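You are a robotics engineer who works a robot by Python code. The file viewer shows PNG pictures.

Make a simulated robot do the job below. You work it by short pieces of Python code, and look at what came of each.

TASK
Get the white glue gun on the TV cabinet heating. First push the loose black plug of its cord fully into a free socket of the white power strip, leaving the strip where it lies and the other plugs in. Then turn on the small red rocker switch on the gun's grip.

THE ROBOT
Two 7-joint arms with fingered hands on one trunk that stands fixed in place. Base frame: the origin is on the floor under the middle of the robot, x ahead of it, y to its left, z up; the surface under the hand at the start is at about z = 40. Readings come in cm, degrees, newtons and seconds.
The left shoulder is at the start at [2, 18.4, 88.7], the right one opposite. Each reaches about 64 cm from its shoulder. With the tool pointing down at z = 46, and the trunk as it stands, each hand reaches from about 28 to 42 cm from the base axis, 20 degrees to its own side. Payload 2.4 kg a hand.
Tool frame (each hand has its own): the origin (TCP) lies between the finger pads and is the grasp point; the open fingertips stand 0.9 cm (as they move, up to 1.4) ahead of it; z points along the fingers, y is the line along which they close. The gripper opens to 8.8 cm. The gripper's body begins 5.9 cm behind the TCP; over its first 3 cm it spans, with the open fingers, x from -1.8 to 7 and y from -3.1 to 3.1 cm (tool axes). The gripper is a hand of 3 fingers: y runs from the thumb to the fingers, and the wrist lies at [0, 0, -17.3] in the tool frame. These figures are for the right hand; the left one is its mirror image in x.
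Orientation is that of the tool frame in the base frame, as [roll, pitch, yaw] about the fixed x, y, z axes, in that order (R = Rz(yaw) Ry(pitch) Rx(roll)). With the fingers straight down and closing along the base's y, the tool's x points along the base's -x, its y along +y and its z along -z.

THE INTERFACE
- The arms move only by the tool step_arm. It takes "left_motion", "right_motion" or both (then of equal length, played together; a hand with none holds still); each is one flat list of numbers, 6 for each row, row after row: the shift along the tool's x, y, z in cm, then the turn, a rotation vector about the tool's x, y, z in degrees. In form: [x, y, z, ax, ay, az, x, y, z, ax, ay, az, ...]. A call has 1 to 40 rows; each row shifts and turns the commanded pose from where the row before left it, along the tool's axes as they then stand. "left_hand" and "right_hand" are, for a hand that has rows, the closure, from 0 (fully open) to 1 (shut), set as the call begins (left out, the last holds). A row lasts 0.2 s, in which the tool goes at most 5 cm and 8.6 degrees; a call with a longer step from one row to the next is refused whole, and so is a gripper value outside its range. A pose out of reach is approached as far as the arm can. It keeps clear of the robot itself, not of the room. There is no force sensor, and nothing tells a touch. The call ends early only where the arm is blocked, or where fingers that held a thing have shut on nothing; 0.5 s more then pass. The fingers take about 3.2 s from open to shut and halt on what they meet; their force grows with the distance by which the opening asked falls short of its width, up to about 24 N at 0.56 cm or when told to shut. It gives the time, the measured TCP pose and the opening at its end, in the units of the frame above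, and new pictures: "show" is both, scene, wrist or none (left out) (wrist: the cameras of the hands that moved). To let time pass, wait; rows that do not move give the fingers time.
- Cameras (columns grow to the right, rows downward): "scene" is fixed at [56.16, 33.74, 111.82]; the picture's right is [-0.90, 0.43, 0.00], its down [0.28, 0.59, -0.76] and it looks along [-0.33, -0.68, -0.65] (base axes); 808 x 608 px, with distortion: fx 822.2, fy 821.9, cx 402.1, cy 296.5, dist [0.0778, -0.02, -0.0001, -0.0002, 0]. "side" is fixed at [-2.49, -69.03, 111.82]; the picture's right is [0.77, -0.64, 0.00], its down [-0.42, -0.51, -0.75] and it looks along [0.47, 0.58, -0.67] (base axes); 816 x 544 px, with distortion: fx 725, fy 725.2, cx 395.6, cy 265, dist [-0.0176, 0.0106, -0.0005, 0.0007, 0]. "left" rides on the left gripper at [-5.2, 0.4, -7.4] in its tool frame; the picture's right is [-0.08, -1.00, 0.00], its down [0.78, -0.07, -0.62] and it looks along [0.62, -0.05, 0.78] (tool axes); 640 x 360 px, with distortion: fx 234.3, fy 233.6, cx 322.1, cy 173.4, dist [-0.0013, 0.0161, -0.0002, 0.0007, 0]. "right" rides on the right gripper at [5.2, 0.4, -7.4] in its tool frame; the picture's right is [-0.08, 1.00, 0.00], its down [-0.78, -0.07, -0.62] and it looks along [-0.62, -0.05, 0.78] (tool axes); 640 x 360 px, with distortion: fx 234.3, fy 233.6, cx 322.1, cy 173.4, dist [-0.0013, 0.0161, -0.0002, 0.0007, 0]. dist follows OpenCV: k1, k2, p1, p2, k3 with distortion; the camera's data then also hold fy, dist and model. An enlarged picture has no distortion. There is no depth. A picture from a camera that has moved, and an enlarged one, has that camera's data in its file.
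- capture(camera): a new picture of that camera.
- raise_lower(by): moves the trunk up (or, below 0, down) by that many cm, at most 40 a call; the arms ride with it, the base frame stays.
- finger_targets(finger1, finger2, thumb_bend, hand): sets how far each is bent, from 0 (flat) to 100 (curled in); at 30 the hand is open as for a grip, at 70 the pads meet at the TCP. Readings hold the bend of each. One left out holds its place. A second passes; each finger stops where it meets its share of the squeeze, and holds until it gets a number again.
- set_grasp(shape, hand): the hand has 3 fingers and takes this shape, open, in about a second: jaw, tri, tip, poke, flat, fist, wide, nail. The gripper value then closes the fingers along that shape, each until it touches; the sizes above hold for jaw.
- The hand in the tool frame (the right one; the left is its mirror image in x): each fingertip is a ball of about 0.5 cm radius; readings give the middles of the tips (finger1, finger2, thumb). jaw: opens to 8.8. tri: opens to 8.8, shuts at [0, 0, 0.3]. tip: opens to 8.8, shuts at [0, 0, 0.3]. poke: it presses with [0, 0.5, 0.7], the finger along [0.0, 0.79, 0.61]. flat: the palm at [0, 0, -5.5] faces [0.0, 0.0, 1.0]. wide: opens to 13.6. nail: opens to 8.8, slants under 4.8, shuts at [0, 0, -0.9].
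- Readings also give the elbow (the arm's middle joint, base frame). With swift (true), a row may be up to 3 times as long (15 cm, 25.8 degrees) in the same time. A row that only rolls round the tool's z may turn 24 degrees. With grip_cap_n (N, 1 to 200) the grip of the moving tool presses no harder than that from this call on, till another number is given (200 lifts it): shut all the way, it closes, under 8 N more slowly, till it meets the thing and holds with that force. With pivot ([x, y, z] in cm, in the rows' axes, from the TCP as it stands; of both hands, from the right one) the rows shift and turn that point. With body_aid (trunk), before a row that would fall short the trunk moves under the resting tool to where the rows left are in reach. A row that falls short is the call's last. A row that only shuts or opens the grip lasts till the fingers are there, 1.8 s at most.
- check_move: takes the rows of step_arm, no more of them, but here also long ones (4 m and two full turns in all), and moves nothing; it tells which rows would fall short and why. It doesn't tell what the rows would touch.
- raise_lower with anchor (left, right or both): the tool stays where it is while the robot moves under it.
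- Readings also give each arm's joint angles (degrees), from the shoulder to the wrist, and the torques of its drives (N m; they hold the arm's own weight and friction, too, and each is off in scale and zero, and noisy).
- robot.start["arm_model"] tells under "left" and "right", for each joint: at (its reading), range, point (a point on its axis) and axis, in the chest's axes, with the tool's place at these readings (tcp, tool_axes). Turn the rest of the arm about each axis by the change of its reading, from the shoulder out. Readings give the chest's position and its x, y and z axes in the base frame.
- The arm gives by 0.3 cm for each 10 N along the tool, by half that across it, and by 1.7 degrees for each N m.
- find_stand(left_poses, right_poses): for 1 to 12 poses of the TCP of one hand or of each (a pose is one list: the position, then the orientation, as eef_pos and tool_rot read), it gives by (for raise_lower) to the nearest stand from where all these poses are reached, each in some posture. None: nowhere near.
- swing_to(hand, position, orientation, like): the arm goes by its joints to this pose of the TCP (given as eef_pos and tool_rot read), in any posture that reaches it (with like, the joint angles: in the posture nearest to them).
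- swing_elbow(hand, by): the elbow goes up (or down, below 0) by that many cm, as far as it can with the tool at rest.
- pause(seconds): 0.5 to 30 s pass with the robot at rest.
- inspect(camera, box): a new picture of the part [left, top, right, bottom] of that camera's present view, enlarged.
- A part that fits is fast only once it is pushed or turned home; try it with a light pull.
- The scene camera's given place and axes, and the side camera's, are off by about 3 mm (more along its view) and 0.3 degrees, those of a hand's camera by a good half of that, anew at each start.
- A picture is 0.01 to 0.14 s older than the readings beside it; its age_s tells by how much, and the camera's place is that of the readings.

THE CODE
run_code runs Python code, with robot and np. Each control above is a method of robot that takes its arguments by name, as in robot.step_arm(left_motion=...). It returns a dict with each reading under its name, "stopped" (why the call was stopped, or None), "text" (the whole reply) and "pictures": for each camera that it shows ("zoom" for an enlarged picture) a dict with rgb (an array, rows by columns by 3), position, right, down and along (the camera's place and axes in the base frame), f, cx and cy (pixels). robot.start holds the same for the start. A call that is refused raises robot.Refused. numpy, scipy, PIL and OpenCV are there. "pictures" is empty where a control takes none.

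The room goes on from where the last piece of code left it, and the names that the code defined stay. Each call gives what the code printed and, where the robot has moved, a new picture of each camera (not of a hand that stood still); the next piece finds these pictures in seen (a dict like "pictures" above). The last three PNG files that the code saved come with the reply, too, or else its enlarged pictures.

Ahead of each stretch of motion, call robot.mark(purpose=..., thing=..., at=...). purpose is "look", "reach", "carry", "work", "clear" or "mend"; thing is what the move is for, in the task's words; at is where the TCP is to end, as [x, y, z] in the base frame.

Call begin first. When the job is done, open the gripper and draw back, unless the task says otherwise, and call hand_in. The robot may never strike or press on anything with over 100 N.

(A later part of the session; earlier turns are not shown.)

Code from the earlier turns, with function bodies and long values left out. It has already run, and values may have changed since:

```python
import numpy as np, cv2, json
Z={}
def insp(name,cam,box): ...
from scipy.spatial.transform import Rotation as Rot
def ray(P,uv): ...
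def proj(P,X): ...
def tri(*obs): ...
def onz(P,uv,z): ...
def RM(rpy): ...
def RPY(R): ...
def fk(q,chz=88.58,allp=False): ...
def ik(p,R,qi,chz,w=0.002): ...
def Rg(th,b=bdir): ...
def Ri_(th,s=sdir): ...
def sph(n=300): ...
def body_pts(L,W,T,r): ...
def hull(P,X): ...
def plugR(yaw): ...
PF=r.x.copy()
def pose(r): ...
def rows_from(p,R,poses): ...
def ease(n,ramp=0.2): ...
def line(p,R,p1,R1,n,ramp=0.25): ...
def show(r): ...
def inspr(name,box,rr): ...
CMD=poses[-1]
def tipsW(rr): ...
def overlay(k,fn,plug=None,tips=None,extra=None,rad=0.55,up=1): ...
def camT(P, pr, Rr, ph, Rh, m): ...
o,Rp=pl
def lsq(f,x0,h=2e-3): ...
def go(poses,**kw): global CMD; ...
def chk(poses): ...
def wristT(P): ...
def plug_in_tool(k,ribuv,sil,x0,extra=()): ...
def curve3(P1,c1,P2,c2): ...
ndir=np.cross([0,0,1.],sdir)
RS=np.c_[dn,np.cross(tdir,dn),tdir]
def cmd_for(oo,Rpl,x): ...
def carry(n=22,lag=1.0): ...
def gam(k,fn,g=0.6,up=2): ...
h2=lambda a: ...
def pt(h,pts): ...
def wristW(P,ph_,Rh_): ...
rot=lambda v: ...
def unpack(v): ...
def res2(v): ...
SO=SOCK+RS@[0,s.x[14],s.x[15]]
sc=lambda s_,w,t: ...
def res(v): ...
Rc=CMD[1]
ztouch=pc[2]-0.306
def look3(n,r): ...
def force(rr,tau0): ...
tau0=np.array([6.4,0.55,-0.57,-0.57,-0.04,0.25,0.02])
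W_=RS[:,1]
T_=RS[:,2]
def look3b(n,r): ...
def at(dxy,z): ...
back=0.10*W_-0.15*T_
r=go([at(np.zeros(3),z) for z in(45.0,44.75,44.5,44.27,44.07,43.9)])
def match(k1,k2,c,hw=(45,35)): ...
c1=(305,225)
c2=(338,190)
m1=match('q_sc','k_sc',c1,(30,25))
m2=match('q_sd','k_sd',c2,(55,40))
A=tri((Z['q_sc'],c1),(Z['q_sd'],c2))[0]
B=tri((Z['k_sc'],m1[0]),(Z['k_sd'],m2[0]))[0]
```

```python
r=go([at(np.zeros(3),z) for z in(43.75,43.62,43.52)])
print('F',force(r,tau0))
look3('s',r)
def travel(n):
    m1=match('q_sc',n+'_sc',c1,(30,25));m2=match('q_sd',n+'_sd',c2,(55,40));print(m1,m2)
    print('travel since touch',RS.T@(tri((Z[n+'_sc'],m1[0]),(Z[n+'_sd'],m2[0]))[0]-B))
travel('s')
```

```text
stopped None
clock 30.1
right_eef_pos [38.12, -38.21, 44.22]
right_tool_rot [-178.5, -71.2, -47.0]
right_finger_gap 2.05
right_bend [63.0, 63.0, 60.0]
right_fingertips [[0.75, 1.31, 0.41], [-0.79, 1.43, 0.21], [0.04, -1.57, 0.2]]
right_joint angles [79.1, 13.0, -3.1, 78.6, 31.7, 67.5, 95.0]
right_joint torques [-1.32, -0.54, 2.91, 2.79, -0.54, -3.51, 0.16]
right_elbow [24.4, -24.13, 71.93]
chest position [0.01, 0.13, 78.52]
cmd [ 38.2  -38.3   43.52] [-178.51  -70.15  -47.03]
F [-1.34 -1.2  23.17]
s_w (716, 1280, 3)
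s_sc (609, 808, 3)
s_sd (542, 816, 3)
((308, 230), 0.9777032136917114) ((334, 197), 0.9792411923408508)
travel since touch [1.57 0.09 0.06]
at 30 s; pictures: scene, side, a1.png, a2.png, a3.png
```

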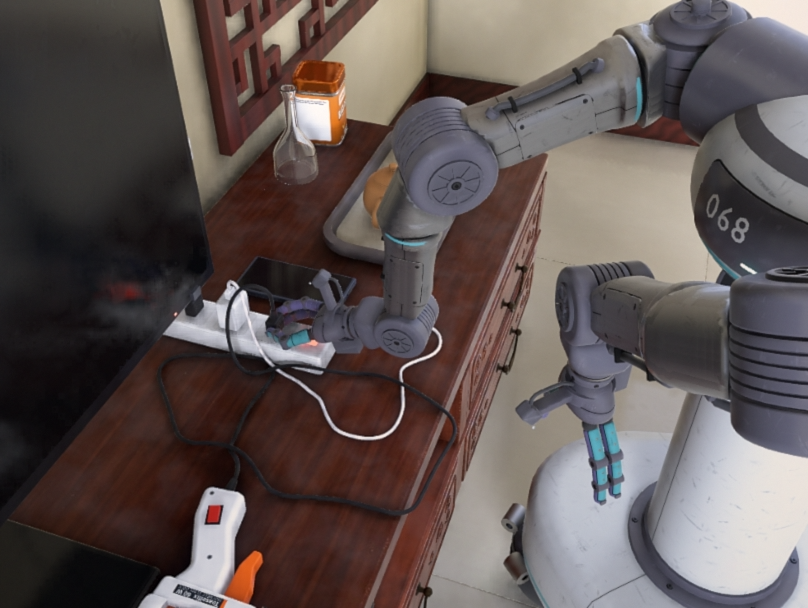

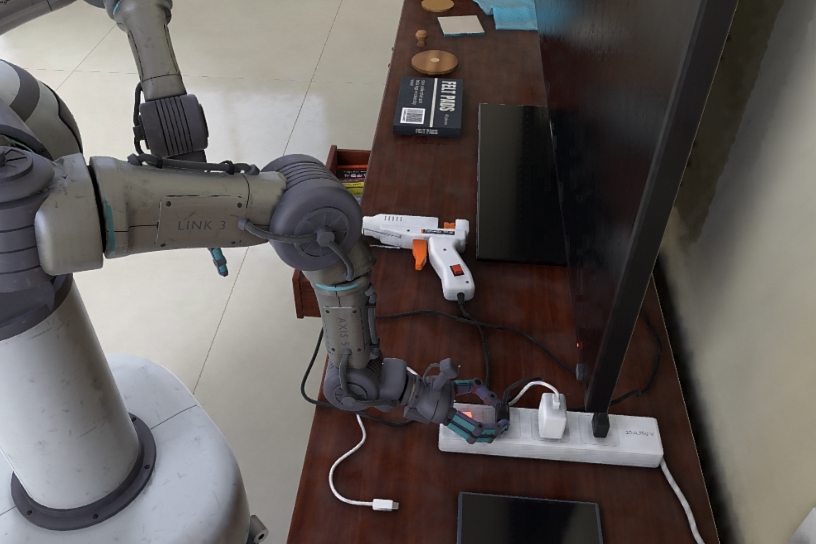

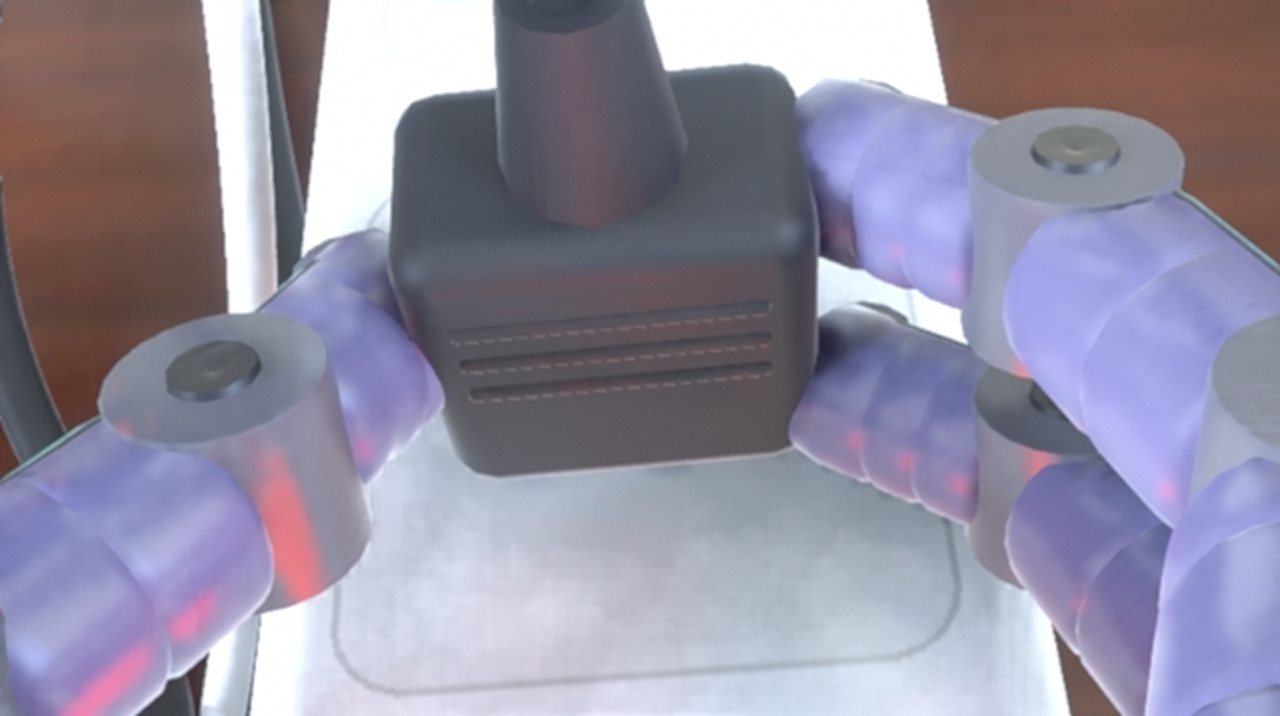

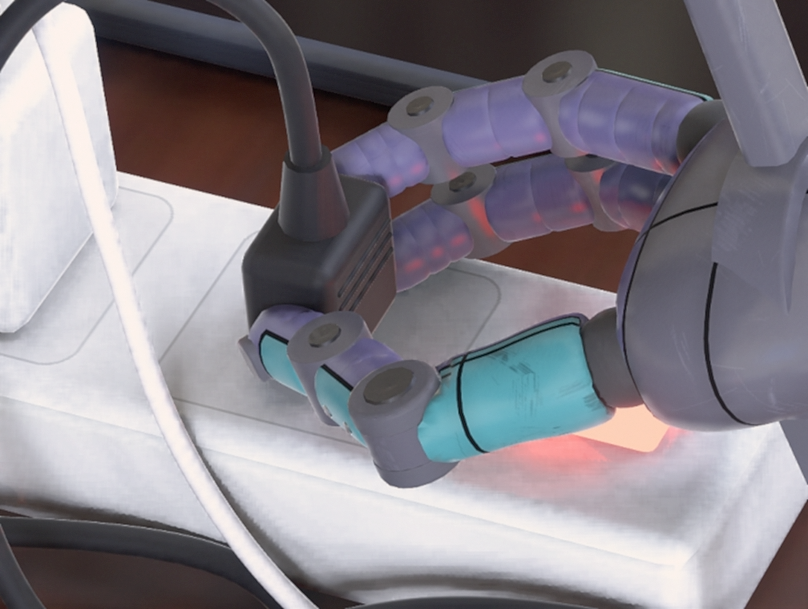

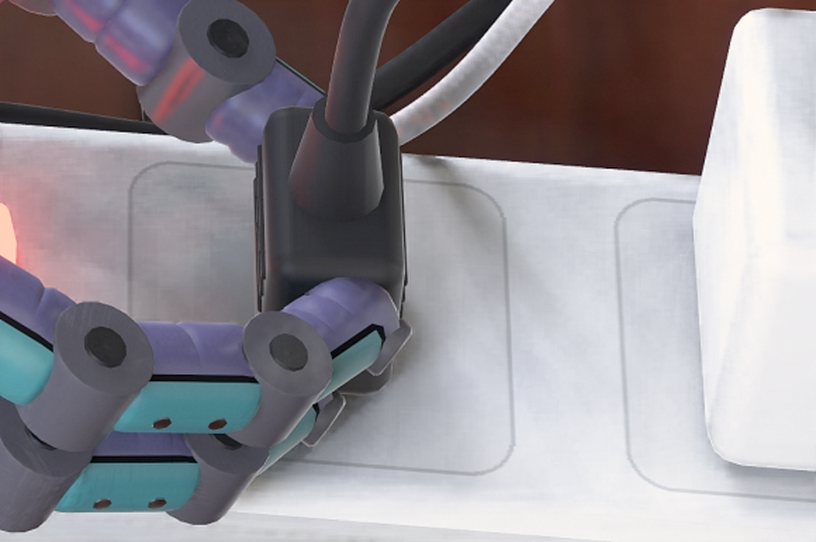

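```python
robot.mark(purpose='work',thing='black plug in the socket, light pull to check',at=[38.2,-38.3,44.58])
r=go([at(np.zeros(3),z) for z in(43.85,44.2,44.45,44.58)])
print('F',force(r,tau0))
look3('t',r);travel('t')
```

```text
stopped None
clock 31.4
right_eef_pos [38.06, -38.3, 44.58]
right_tool_rot [-178.4, -70.1, -47.1]
right_finger_gap 1.98
right_bend [62.0, 62.0, 60.0]
right_fingertips [[0.75, 1.31, 0.41], [-0.76, 1.41, 0.29], [0.04, -1.57, 0.2]]
right_joint angles [80.9, 13.4, -3.3, 81.1, 31.1, 67.3, 95.5]
right_joint torques [7.83, -0.03, -0.68, -1.1, 0.02, 0.62, 0.03]
right_elbow [24.55, -24.02, 72.61]
chest position [0.03, 0.05, 78.62]
cmd [ 38.2  -38.3   44.58] [-178.51  -70.15  -47.03]
F [-0.21 -0.54 -2.71]
t_w (716, 1280, 3)
t_sc (609, 808, 3)
t_sd (542, 816, 3)
((313, 222), 0.9808664321899414) ((332, 201), 0.970277726650238)
travel since touch [1.5  0.2  0.09]
at 31 s; pictures: scene, side, a1.png, a2.png, a3.png
```

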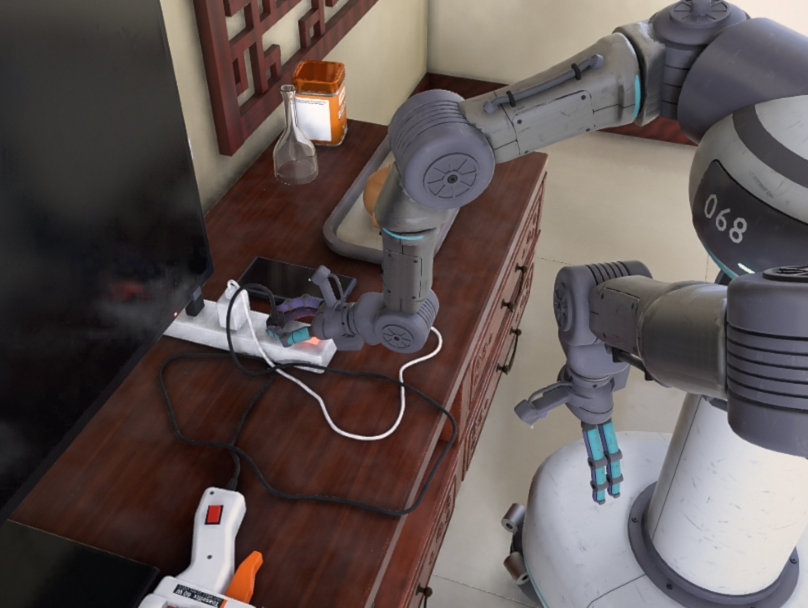

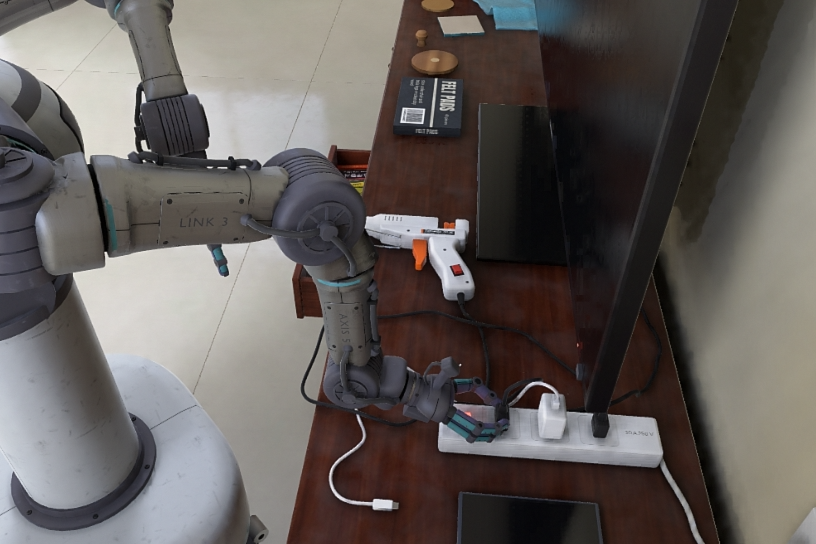

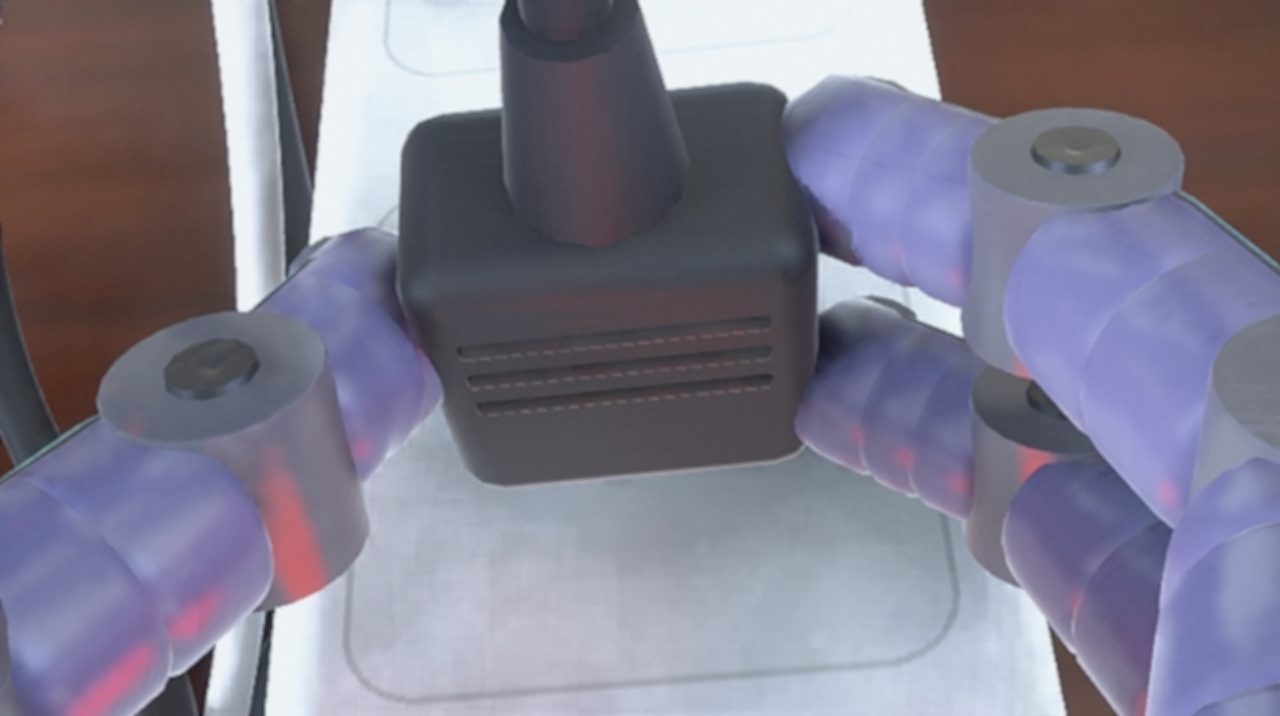

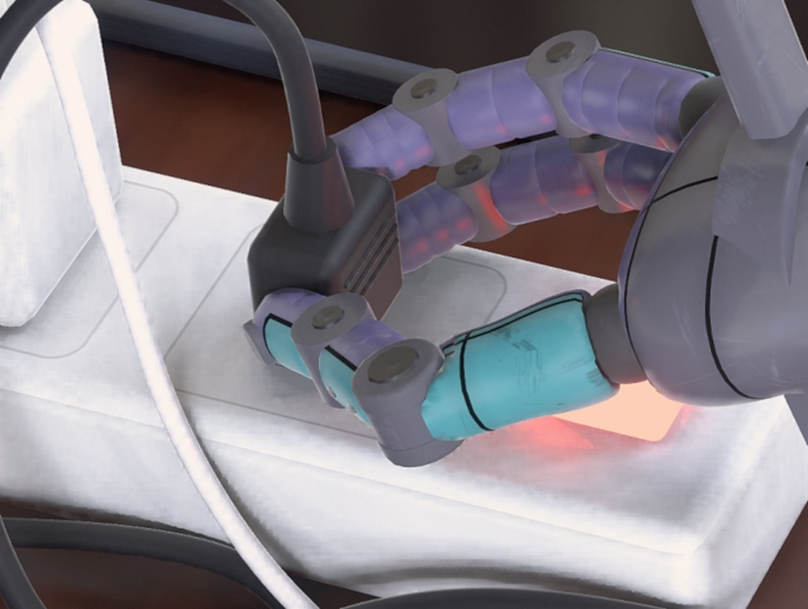

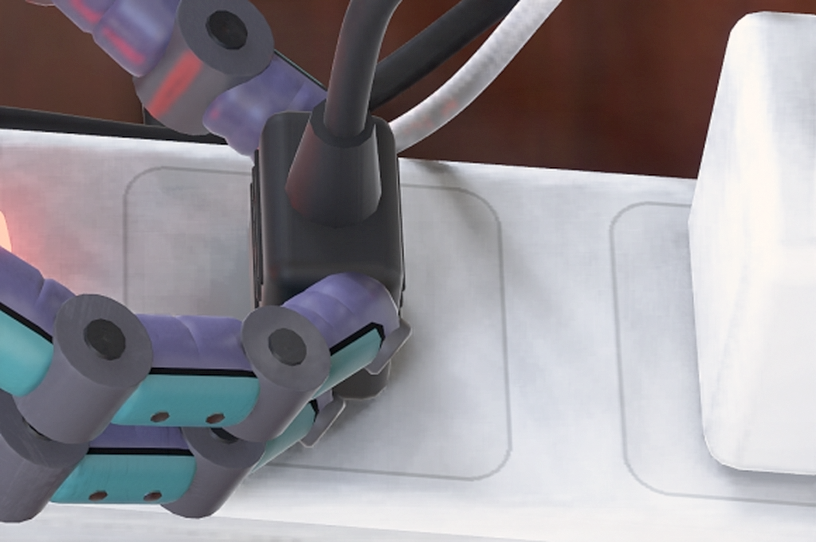

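```python
pend=at(np.zeros(3),44.4)[0]-Rc[:,2]*4.5+[0,0,3.0]+1.5*ndir
robot.mark(purpose='clear',thing='black plug',at=[float(x) for x in pend])
r=go([at(np.zeros(3),44.38)]*3,right_hand=0.6)
print('F',force(r,tau0))
if r['right_finger_gap']>2.9:
    p=CMD[0];P=[p,p-Rc[:,2]*2.2+[0,0,.5],pend-1.5*ndir-[0,0,1.2],pend]
    r=go([((1-u)**3*P[0]+3*u*(1-u)**2*P[1]+3*u*u*(1-u)*P[2]+u**3*P[3],Rc) for u in ease(7,0.3)])
inspr('u_w',[260,20,460,160],r);insp('u_sc','scene',[235,290,335,365]);insp('u_sd','side',[470,392,550,445]);travel('u')
```

```text
stopped None
clock 32.5
right_eef_pos [38.05, -38.3, 44.27]
right_tool_rot [-178.5, -70.2, -47.3]
right_finger_gap 3.51
right_bend [55.0, 55.0, 52.0]
right_fingertips [[0.7, 2.16, 0.32], [-0.8, 2.21, 0.26], [0.01, -2.41, 0.21]]
right_joint angles [80.3, 13.4, -3.2, 80.2, 31.1, 67.1, 95.3]
right_joint torques [6.04, 0.43, -0.32, -0.38, 0.06, 0.02, 0.0]
right_elbow [24.73, -23.86, 72.39]
chest position [0.02, 0.07, 78.63]
cmd [ 38.2  -38.3   44.38] [-178.51  -70.15  -47.03]
F [ 0.36 -0.04  1.12]
stopped None
clock 34.2
right_eef_pos [36.2, -34.31, 49.02]
right_tool_rot [-178.3, -70.1, -47.3]
right_finger_gap 3.51
right_bend [54.0, 54.0, 54.0]
right_fingertips [[0.75, 2.35, 0.39], [-0.78, 2.25, 0.28], [0.06, -2.32, 0.22]]
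right_joint angles [92.2, 8.2, -2.6, 101.0, 34.9, 76.0, 98.0]
right_joint torques [6.6, -0.37, -0.22, -0.57, 0.0, 0.16, -0.03]
right_elbow [25.62, -21.89, 76.72]
chest position [0.02, 0.07, 78.67]
cmd [ 36.29 -34.23  48.93] [-178.51  -70.15  -47.03]
((312, 226), 0.9466990232467651) ((333, 203), 0.9610674381256104)
travel since touch [1.57 0.18 0.08]
at 34 s; pictures: scene, right, side, 111_zoom.png, 112_zoom.png, 113_zoom.png
```

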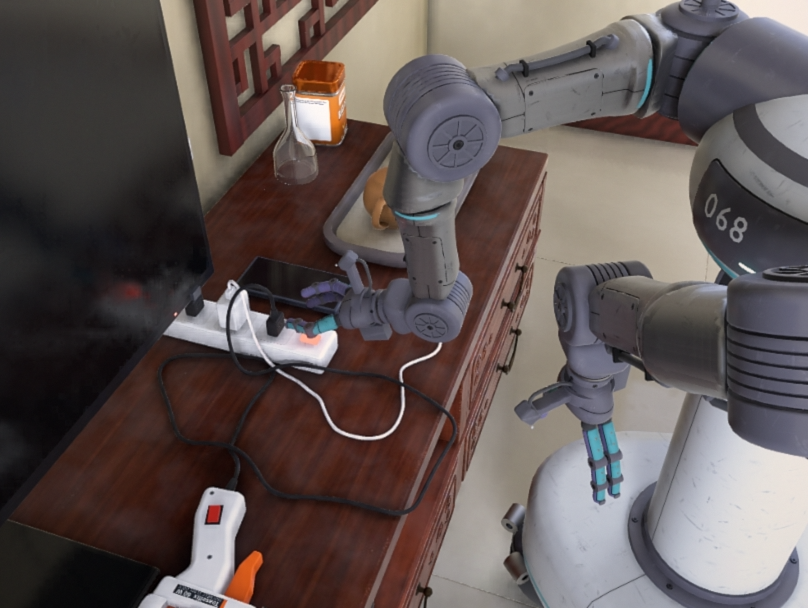

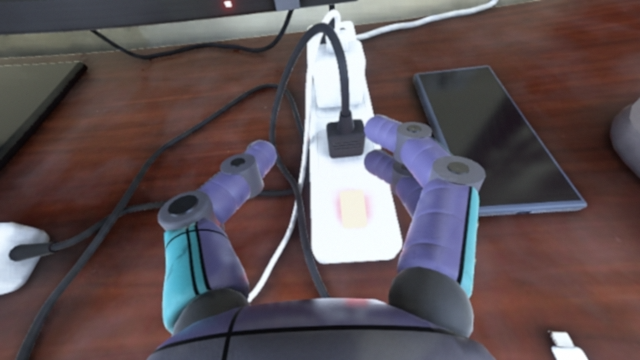

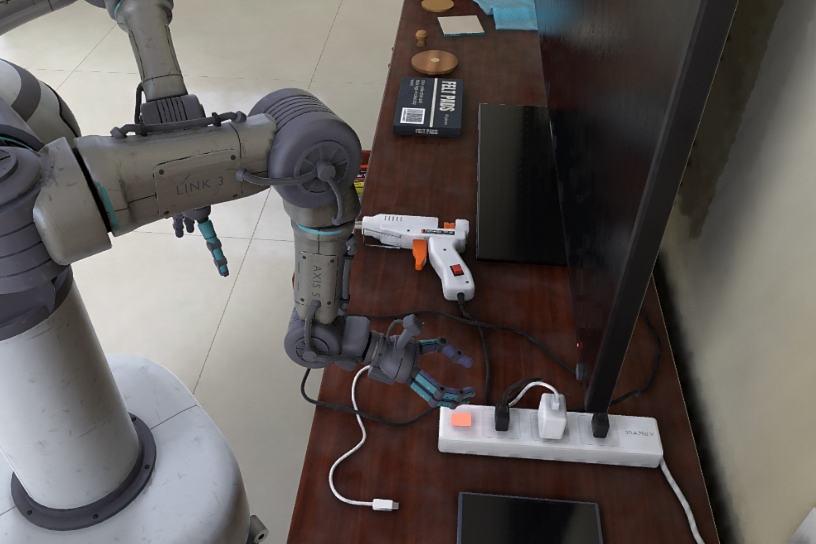

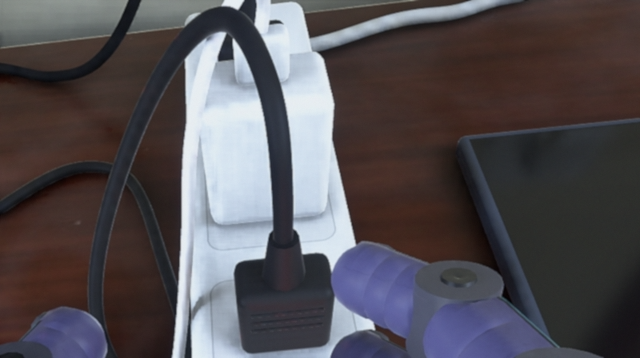

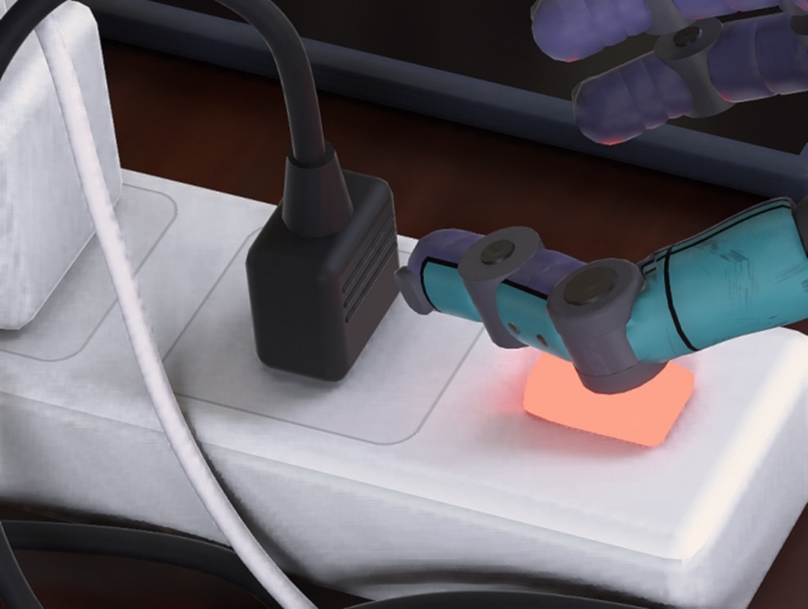

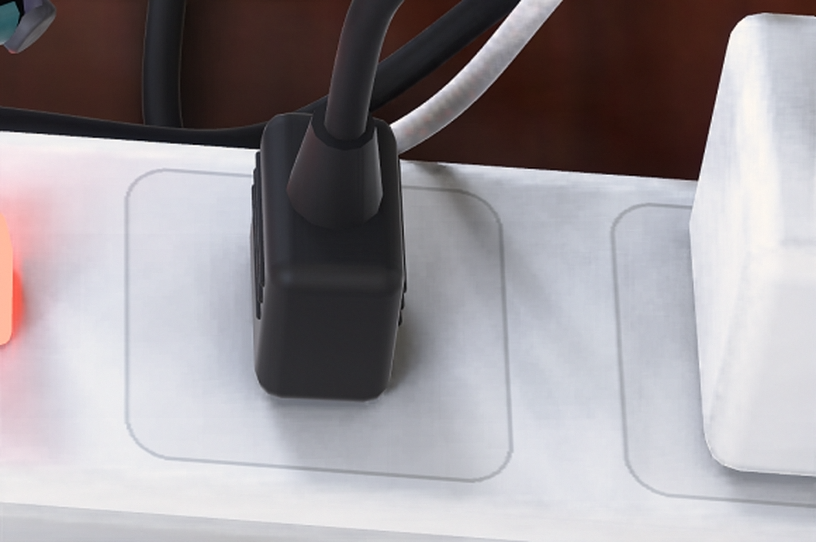

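```python
robot.mark(purpose='reach',thing="red rocker switch on the gun's grip",at=[51.8,-16.8,45.0])
r=robot.set_grasp(shape='poke',hand='right');show(r)
insp('pk_sc','scene',[270,255,400,353]);insp('pk_sd','side',[370,315,510,420]);insp('gun_sd2','side',[425,245,495,292])
```

```text
stopped None
clock 35.8
right_eef_pos [36.19, -34.33, 49.0]
right_tool_rot [-178.3, -70.1, -47.3]
right_finger_gap 0.01
right_bend [74.0, 75.0, 100.0]
right_fingertips [[0.72, 0.79, -1.22], [-0.83, 0.83, -1.17], [0.04, 1.84, -0.8]]
right_joint angles [92.1, 8.2, -2.6, 101.0, 34.8, 76.0, 98.0]
right_joint torques [6.38, 0.05, -0.34, -0.39, 0.0, 0.21, 0.0]
right_elbow [25.62, -21.89, 76.72]
chest position [0.02, 0.06, 78.67]
at 36 s; pictures: scene, right, side, 116_zoom.png, 117_zoom.png, 118_zoom.png
```

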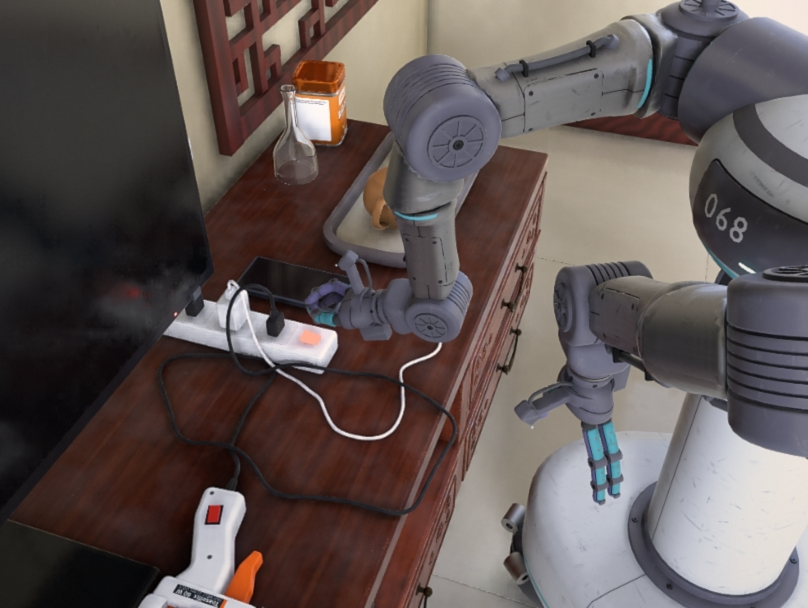

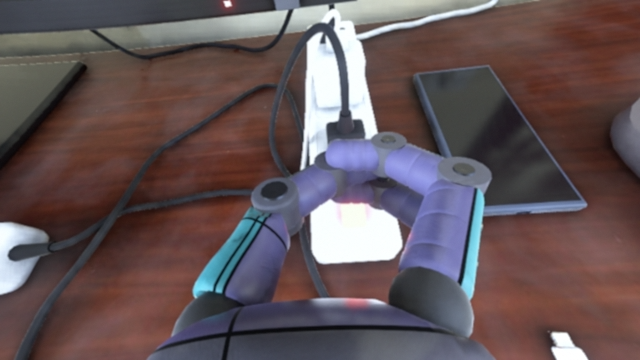

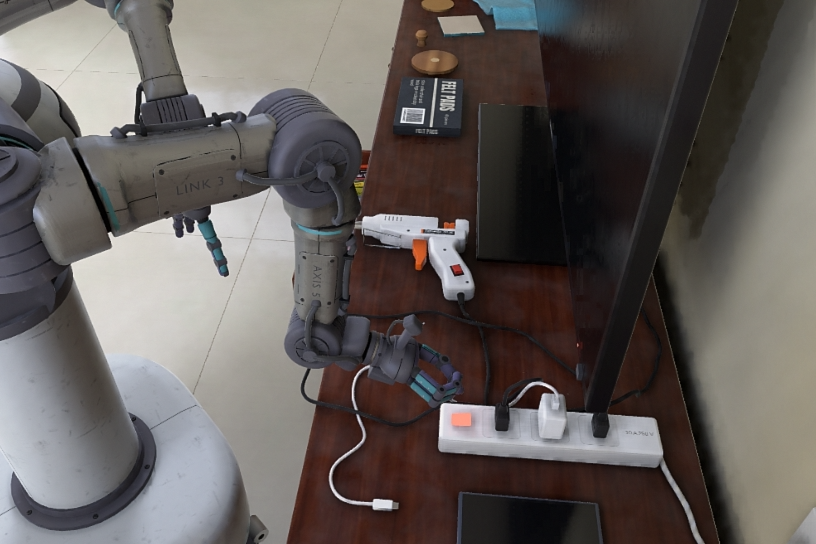

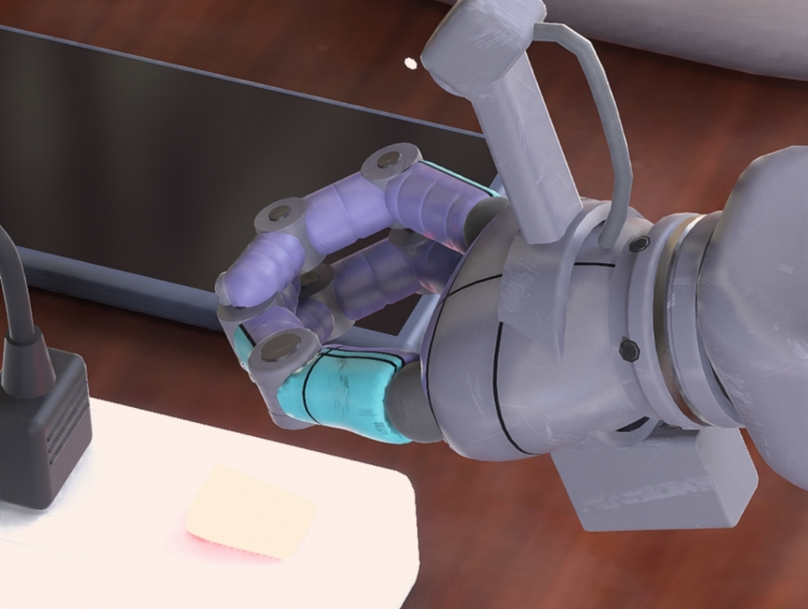

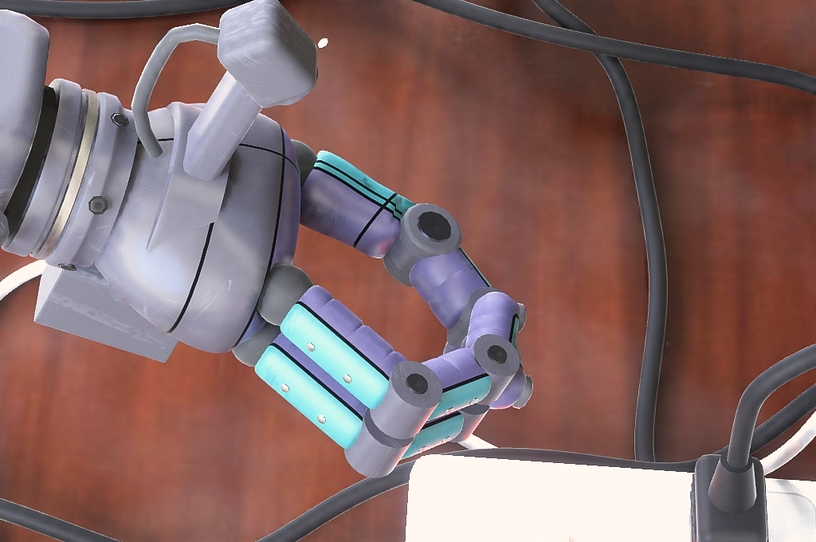

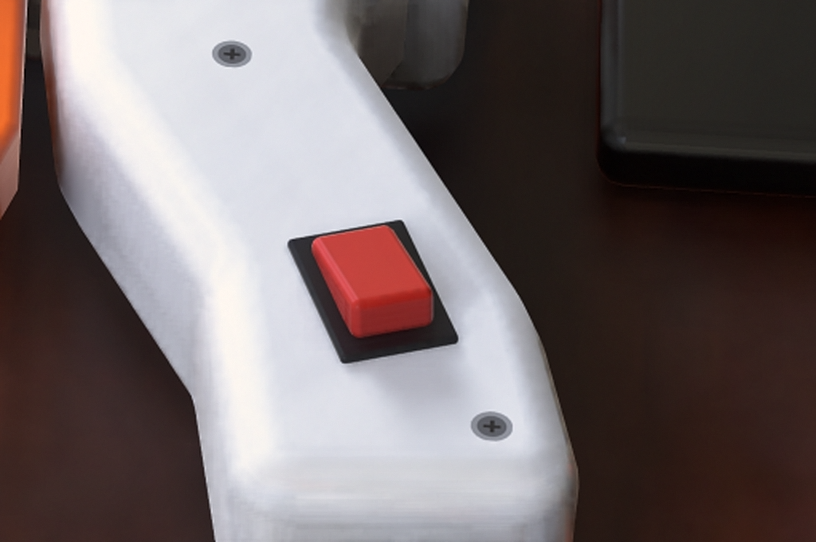

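```python
print(r['text'])
print(robot.check_move(right_motion=[0,0,0,0,0,0])['text'])
inspr('pk_w',[240,110,460,234],r)
```

```text
clock: 35.8
left_eef_pos: [22.52, -1.48, 53.51]
left_tool_rot: [180.0, 0.1, -179.8]
left_finger_gap: 8.78
left_shape: jaw
left_bend: [30.0, 30.0, 30.0]
left_fingertips: [[-0.75, 4.86, 0.33], [0.79, 4.9, 0.37], [0.02, -4.92, 0.29]]
left_joint angles: [103.8, 1.4, 58.5, 113.4, 91.3, 56.2, 17.8]
left_joint torques: [5.41, 0.07, 1.55, -0.18, -0.01, 0.04, 0.01]
left_elbow: [25.55, 16.7, 83.14]
right_eef_pos: [36.19, -34.33, 49.0]
right_tool_rot: [-178.3, -70.1, -47.3]
right_finger_gap: 0.01
right_shape: poke
right_bend: [74.0, 75.0, 100.0]
right_fingertips: [[0.72, 0.79, -1.22], [-0.83, 0.83, -1.17], [0.04, 1.84, -0.8]]
right_joint angles: [92.1, 8.2, -2.6, 101.0, 34.8, 76.0, 98.0]
right_joint torques: [6.38, 0.05, -0.34, -0.39, 0.0, 0.21, 0.0]
right_elbow: [25.62, -21.89, 76.72]
trunk travel left (down, up): [0.0, 83.0]
chest position: [0.02, 0.06, 78.67]
chest axes: [[1.0, 0.0, -0.0003], [0.0, 1.0, 0.0001], [0.0003, -0.0001, 1.0]]
every row is in reach
right fingertips at the last pose, as now bent (base frame): [[35.0, -34.2, 50.1], [34.6, -33.8, 48.6], [34.3, -34.9, 49.2]]
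at 36 s; pictures: scene, side, 121_zoom.png
```

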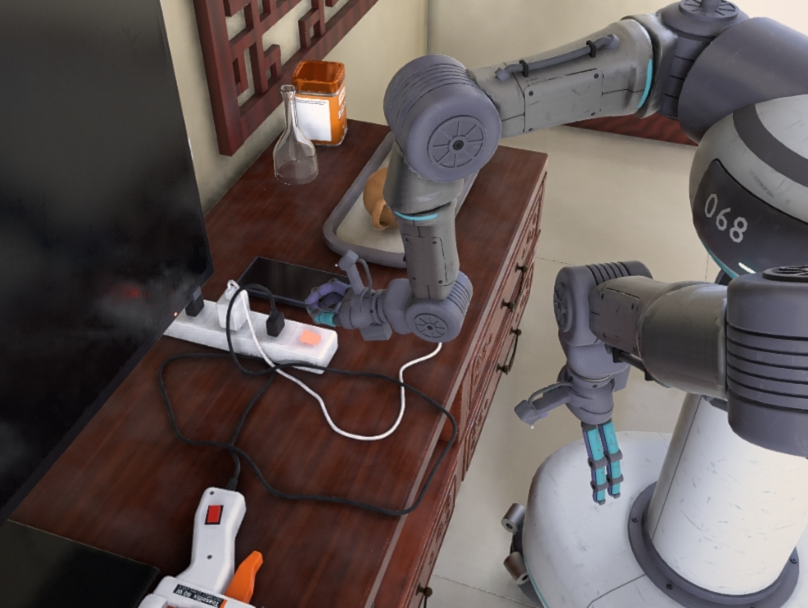

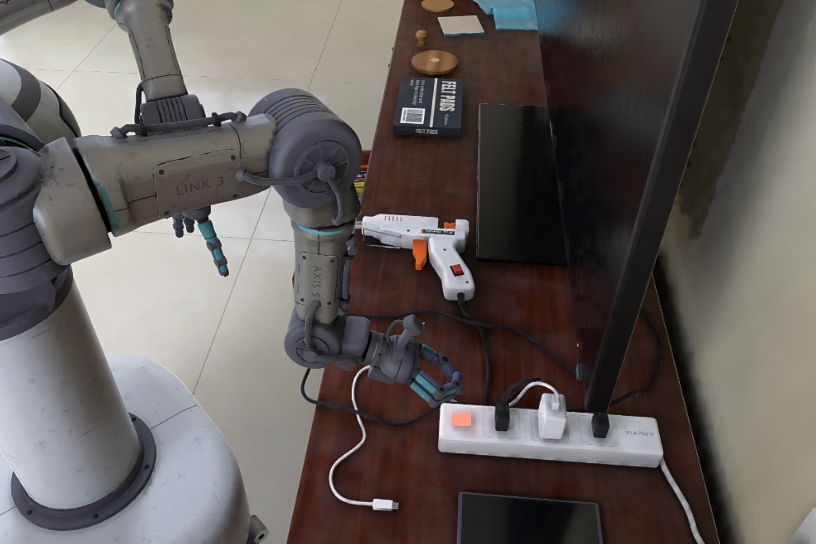

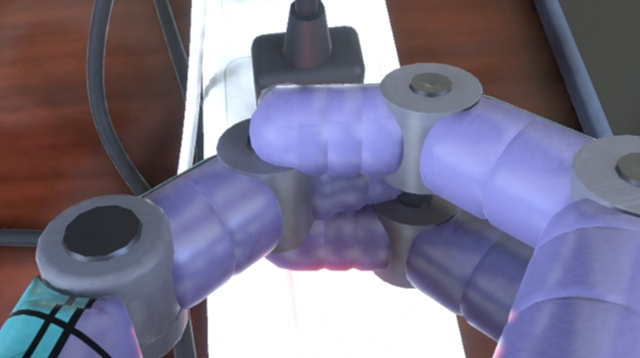

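```python
r=robot.finger_targets(thumb_bend=52,hand='right');show(r)
RK_hi=np.array([51.71,-17.10,44.12]);RK_lo=np.array([52.37,-15.69,43.81])
RKP=RK_hi+0.17*(RK_lo-RK_hi)
def Rpress(phi,az):
    a=np.radians(az);return Ri_(90-phi,np.array([np.cos(a),np.sin(a),0]))
Rk=Rpress(38,-3)
tip=np.array(r['right_fingertips'][2])
pk=RKP+[0,0,0.55+1.5]+np.array([0.37,0.2,-0.45])-Rk@tip
print(RKP,pk,RPY(Rk))
def bez(P,R0_,R1_,n,ramp=0.25):
    rv=Rot.from_matrix(R1_@R0_.T).as_rotvec()
    return [((1-u)**3*P[0]+3*u*(1-u)**2*P[1]+3*u*u*(1-u)*P[2]+u**3*P[3],Rot.from_rotvec(rv*u).as_matrix()@R0_) for u in ease(n,ramp)]
path=bez([CMD[0],CMD[0]+[2,6,2.5],pk+[-3,-2.5,4.5],pk],CMD[1],Rk,14)
chk(path+[(pk+[0,0,-2.5],Rk)])
print(ik(pk+[0,0,-2],Rk,np.array(r['right_joint angles']),78.67))
```

```text
stopped None
clock 37.1
right_eef_pos [36.19, -34.33, 48.99]
right_tool_rot [-178.4, -70.1, -47.3]
right_finger_gap 1.86
right_bend [79.0, 80.0, 40.0]
right_fingertips [[0.77, 0.79, -1.87], [-0.75, 0.71, -2.0], [0.02, -1.74, 0.13]]
right_joint angles [92.1, 8.2, -2.6, 101.0, 34.8, 76.0, 98.0]
right_joint torques [6.53, -0.12, -0.23, -0.38, -0.04, 0.22, 0.0]
right_elbow [25.62, -21.89, 76.72]
chest position [0.02, 0.06, 78.67]
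[ 51.82 -16.86  44.07] [ 52.01 -18.39  45.76] [180. -38.  -3.]
max step 2.5103114048906714 5.018918724848779
every row is in reach
right fingertips at the last pose, as now bent (base frame): [[51.3, -19.2, 45.2], [50.0, -19.0, 44.3], [52.1, -16.6, 43.2]]
(array([81.35, -3.39, -7.08, 41.89, 18.23, -1.9 , 81.61]), np.float64(0.004865512716677488))
at 37 s; pictures: scene, right, side
```

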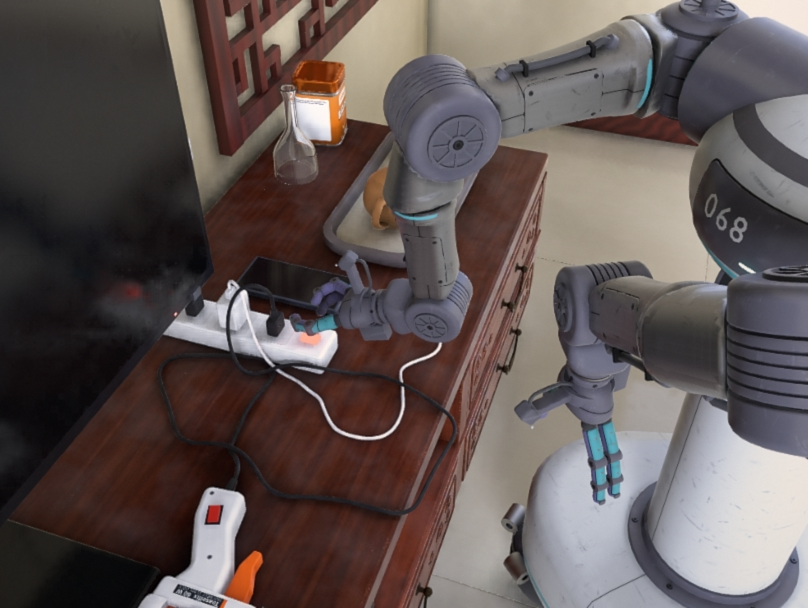

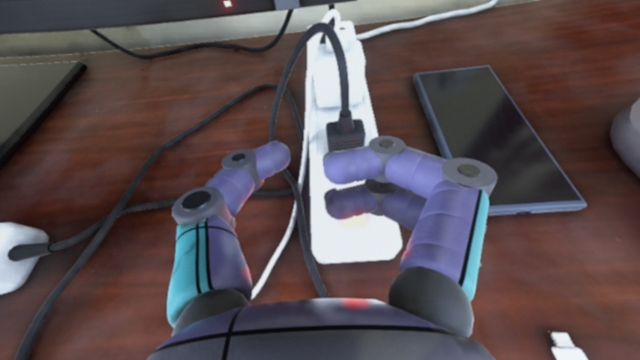

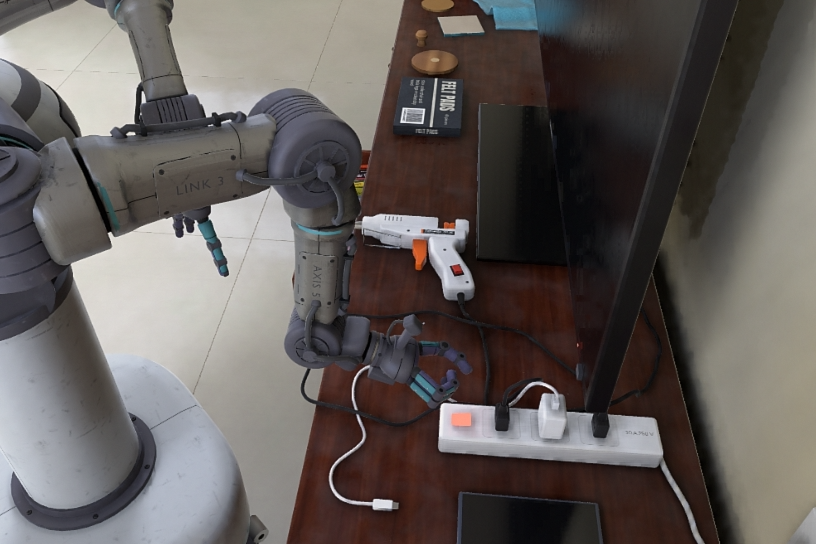

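```python
Rk=Rpress(40,-3)
pk=RKP+[0,0,0.55+1.5]+np.array([0.37,0.2,-0.45])-Rk@tip
robot.mark(purpose='reach',thing="red rocker switch on the gun's grip",at=[float(x) for x in pk])
r=go(bez([CMD[0],CMD[0]+[2,6,2.5],pk+[-3,-2.5,4.5],pk],CMD[1],Rk,14))
inspr('v_w',[205,85,345,185],r);insp('v_sc','scene',[165,465,265,540]);insp('v_sd','side',[420,238,500,292])
```

```text
stopped None
clock 40.4
right_eef_pos [51.99, -18.35, 45.83]
right_tool_rot [179.8, -40.1, -2.6]
right_finger_gap 2.1
right_bend [79.0, 80.0, 41.0]
right_fingertips [[0.77, 0.79, -1.87], [-0.75, 0.71, -2.0], [0.06, -2.17, 0.13]]
right_joint angles [88.5, -1.4, -0.9, 53.0, 27.1, 5.2, 66.7]
right_joint torques [7.86, 0.51, 0.12, -2.01, -0.05, 0.18, -0.01]
right_elbow [25.87, -17.93, 75.55]
chest position [0.02, 0.07, 78.67]
cmd [ 52.   -18.39  45.75] [180. -40.  -3.]
at 40 s; pictures: scene, right, side, 127_zoom.png, 128_zoom.png, 129_zoom.png
```

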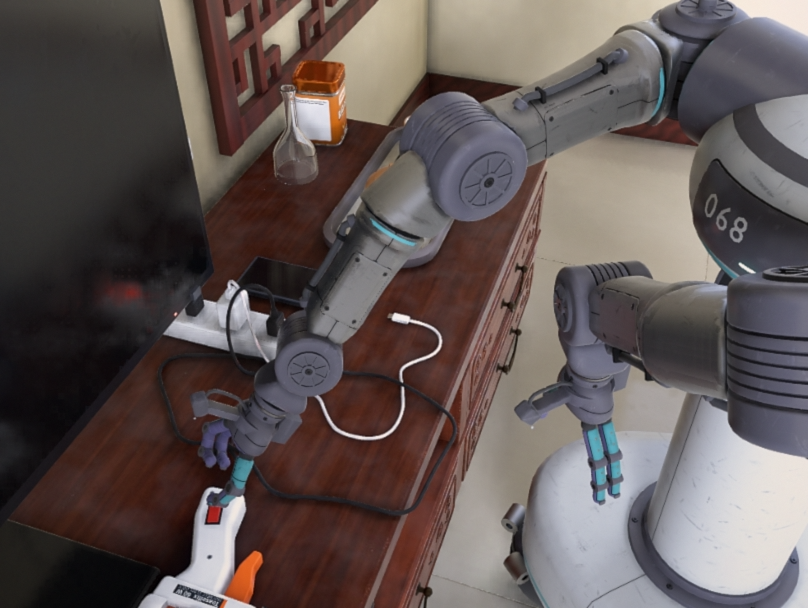

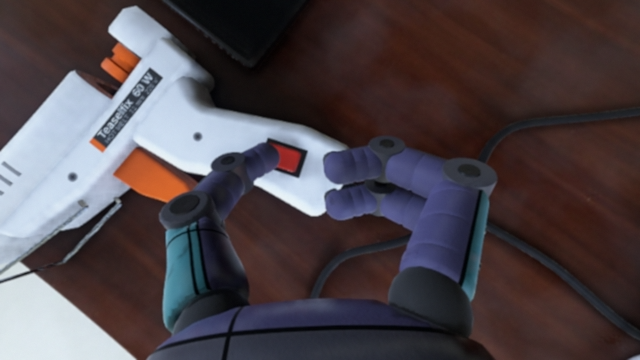

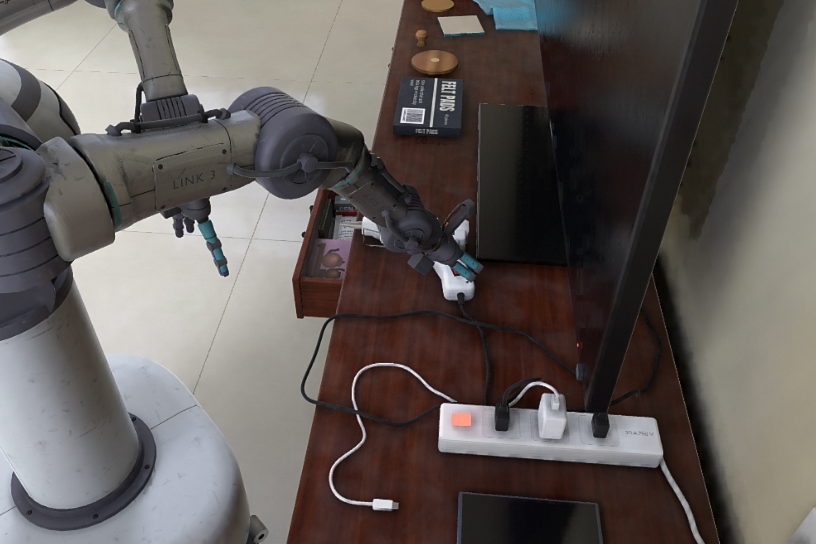

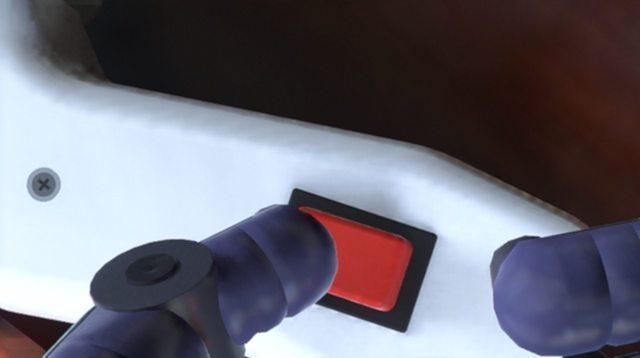

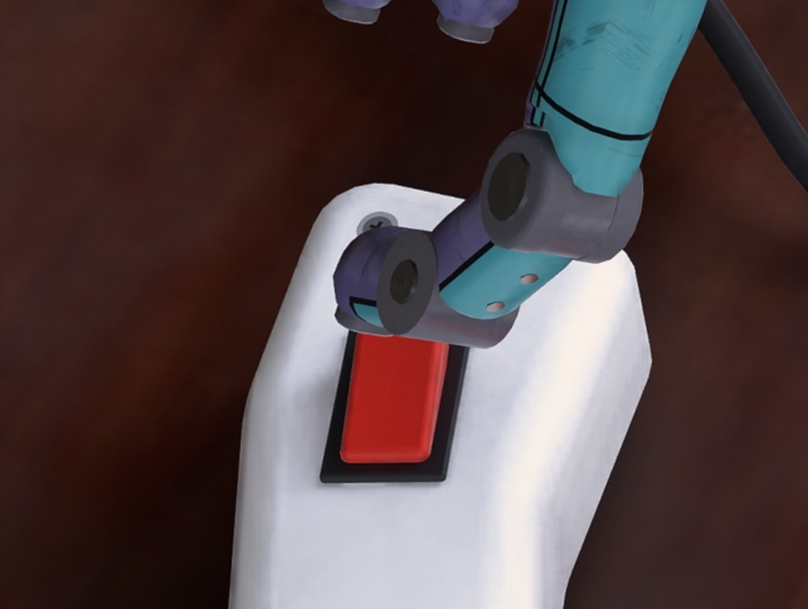

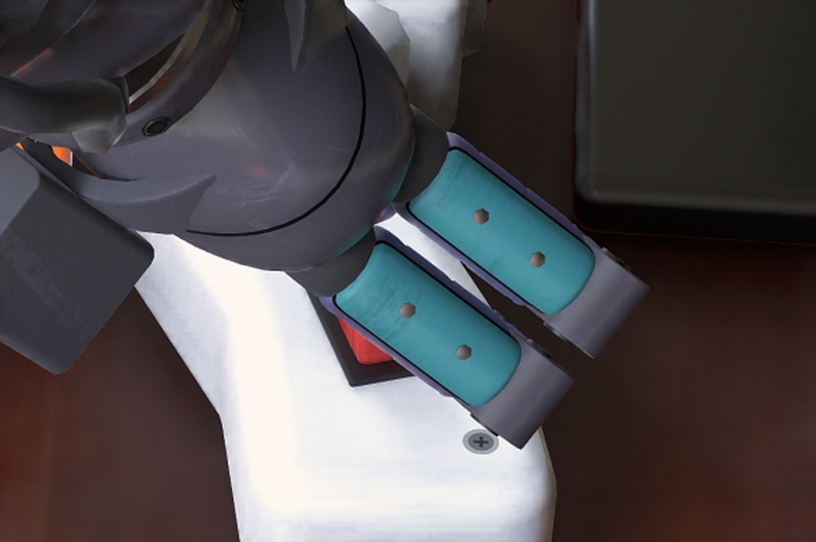

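```python
rk0=r;tau0=np.array(r['right_joint torques'])
ph0=CMD[0]-[.37,.2,-.45];Rh0=CMD[1]
scr2=onz(Z['gun_sd'],(231.5,54),43.55)
pts=[[52.23,-17.79,43.58],[50.88,-17.17,43.57],[53.16,-15.78,43.62],scr2]
tt=np.array(r['right_fingertips'][2])
def res(v):
    ph_=ph0+v[:3];Rh_=rot(v[3:6])@Rh0;A=wristW(Z['v_w'],ph_,Rh_);T=ph_+Rh_@(tt+v[6:9])
    return np.r_[v[:3]/.3,v[3:6]/.4,v[6:9]/.07,(proj(A,pts)-[(438,235),(405,333),(294,188),(43.5,184.5)]).ravel()/2,(proj(A,T)[0]-[280,262])/3,(proj(Z['v_sc'],T)[0]-[380,274])/3]
s=lsq(res,np.zeros(9));print(s.x,s.fun)
Tw=ph0+s.x[:3]+rot(s.x[3:6])@Rh0@(tt+s.x[6:9]);print('thumb',Tw,'target',RKP,'to contact',RKP+[0,0,.55]-Tw)
```

```text
[ 0.01  0.1   0.18  0.07  0.32  0.13 -0.02 -0.04 -0.02] [ 0.02  0.34  0.62  0.18  0.81  0.33 -0.33 -0.52 -0.29  0.04  0.31  0.48  0.6  -0.62  0.1   0.01  0.28  0.29 -1.72  1.5  -0.24]
thumb [ 51.85 -16.29  46.33] target [ 51.82 -16.86  44.07] to contact [-0.03 -0.57 -1.71]
at 40 s; pictures: none, as the robot has not moved
```

```python
b=CMD[0].copy();dd=np.array([-0.07,-0.63,0])
robot.mark(purpose='work',thing="red rocker switch on the gun's grip",at=[float(x) for x in b+dd+[0,0,-2.12]])
r=go([(b+dd*f+[0,0,-z],Rk) for f,z in[(.35,.25),(.75,.65),(1,1.1),(1,1.45),(1,1.7),(1,1.87),(1,2.0),(1,2.12)]])
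print('F',force(r,tau0))
inspr('w_w',[190,105,350,195],r);insp('w_sc','scene',[165,465,265,540]);insp('w_sd','side',[420,238,500,292])
```

```text
stopped None
clock 42.4
right_eef_pos [51.8, -19.03, 43.67]
right_tool_rot [-180.0, -39.8, -2.9]
right_finger_gap 1.55
right_bend [79.0, 80.0, 52.0]
right_fingertips [[0.77, 0.79, -1.87], [-0.75, 0.71, -2.0], [0.02, -1.7, -0.41]]
right_joint angles [82.4, -0.3, -1.0, 45.3, 26.9, 3.1, 66.3]
right_joint torques [6.19, -0.26, -0.17, -1.2, -0.07, -0.14, -0.03]
right_elbow [25.54, -18.28, 73.36]
chest position [0.0, 0.07, 78.67]
cmd [ 51.93 -19.02  43.63] [180. -40.  -3.]
F [-0.91 -0.42  3.97]
at 42 s; pictures: scene, right, side, 132_zoom.png, 133_zoom.png, 134_zoom.png
```

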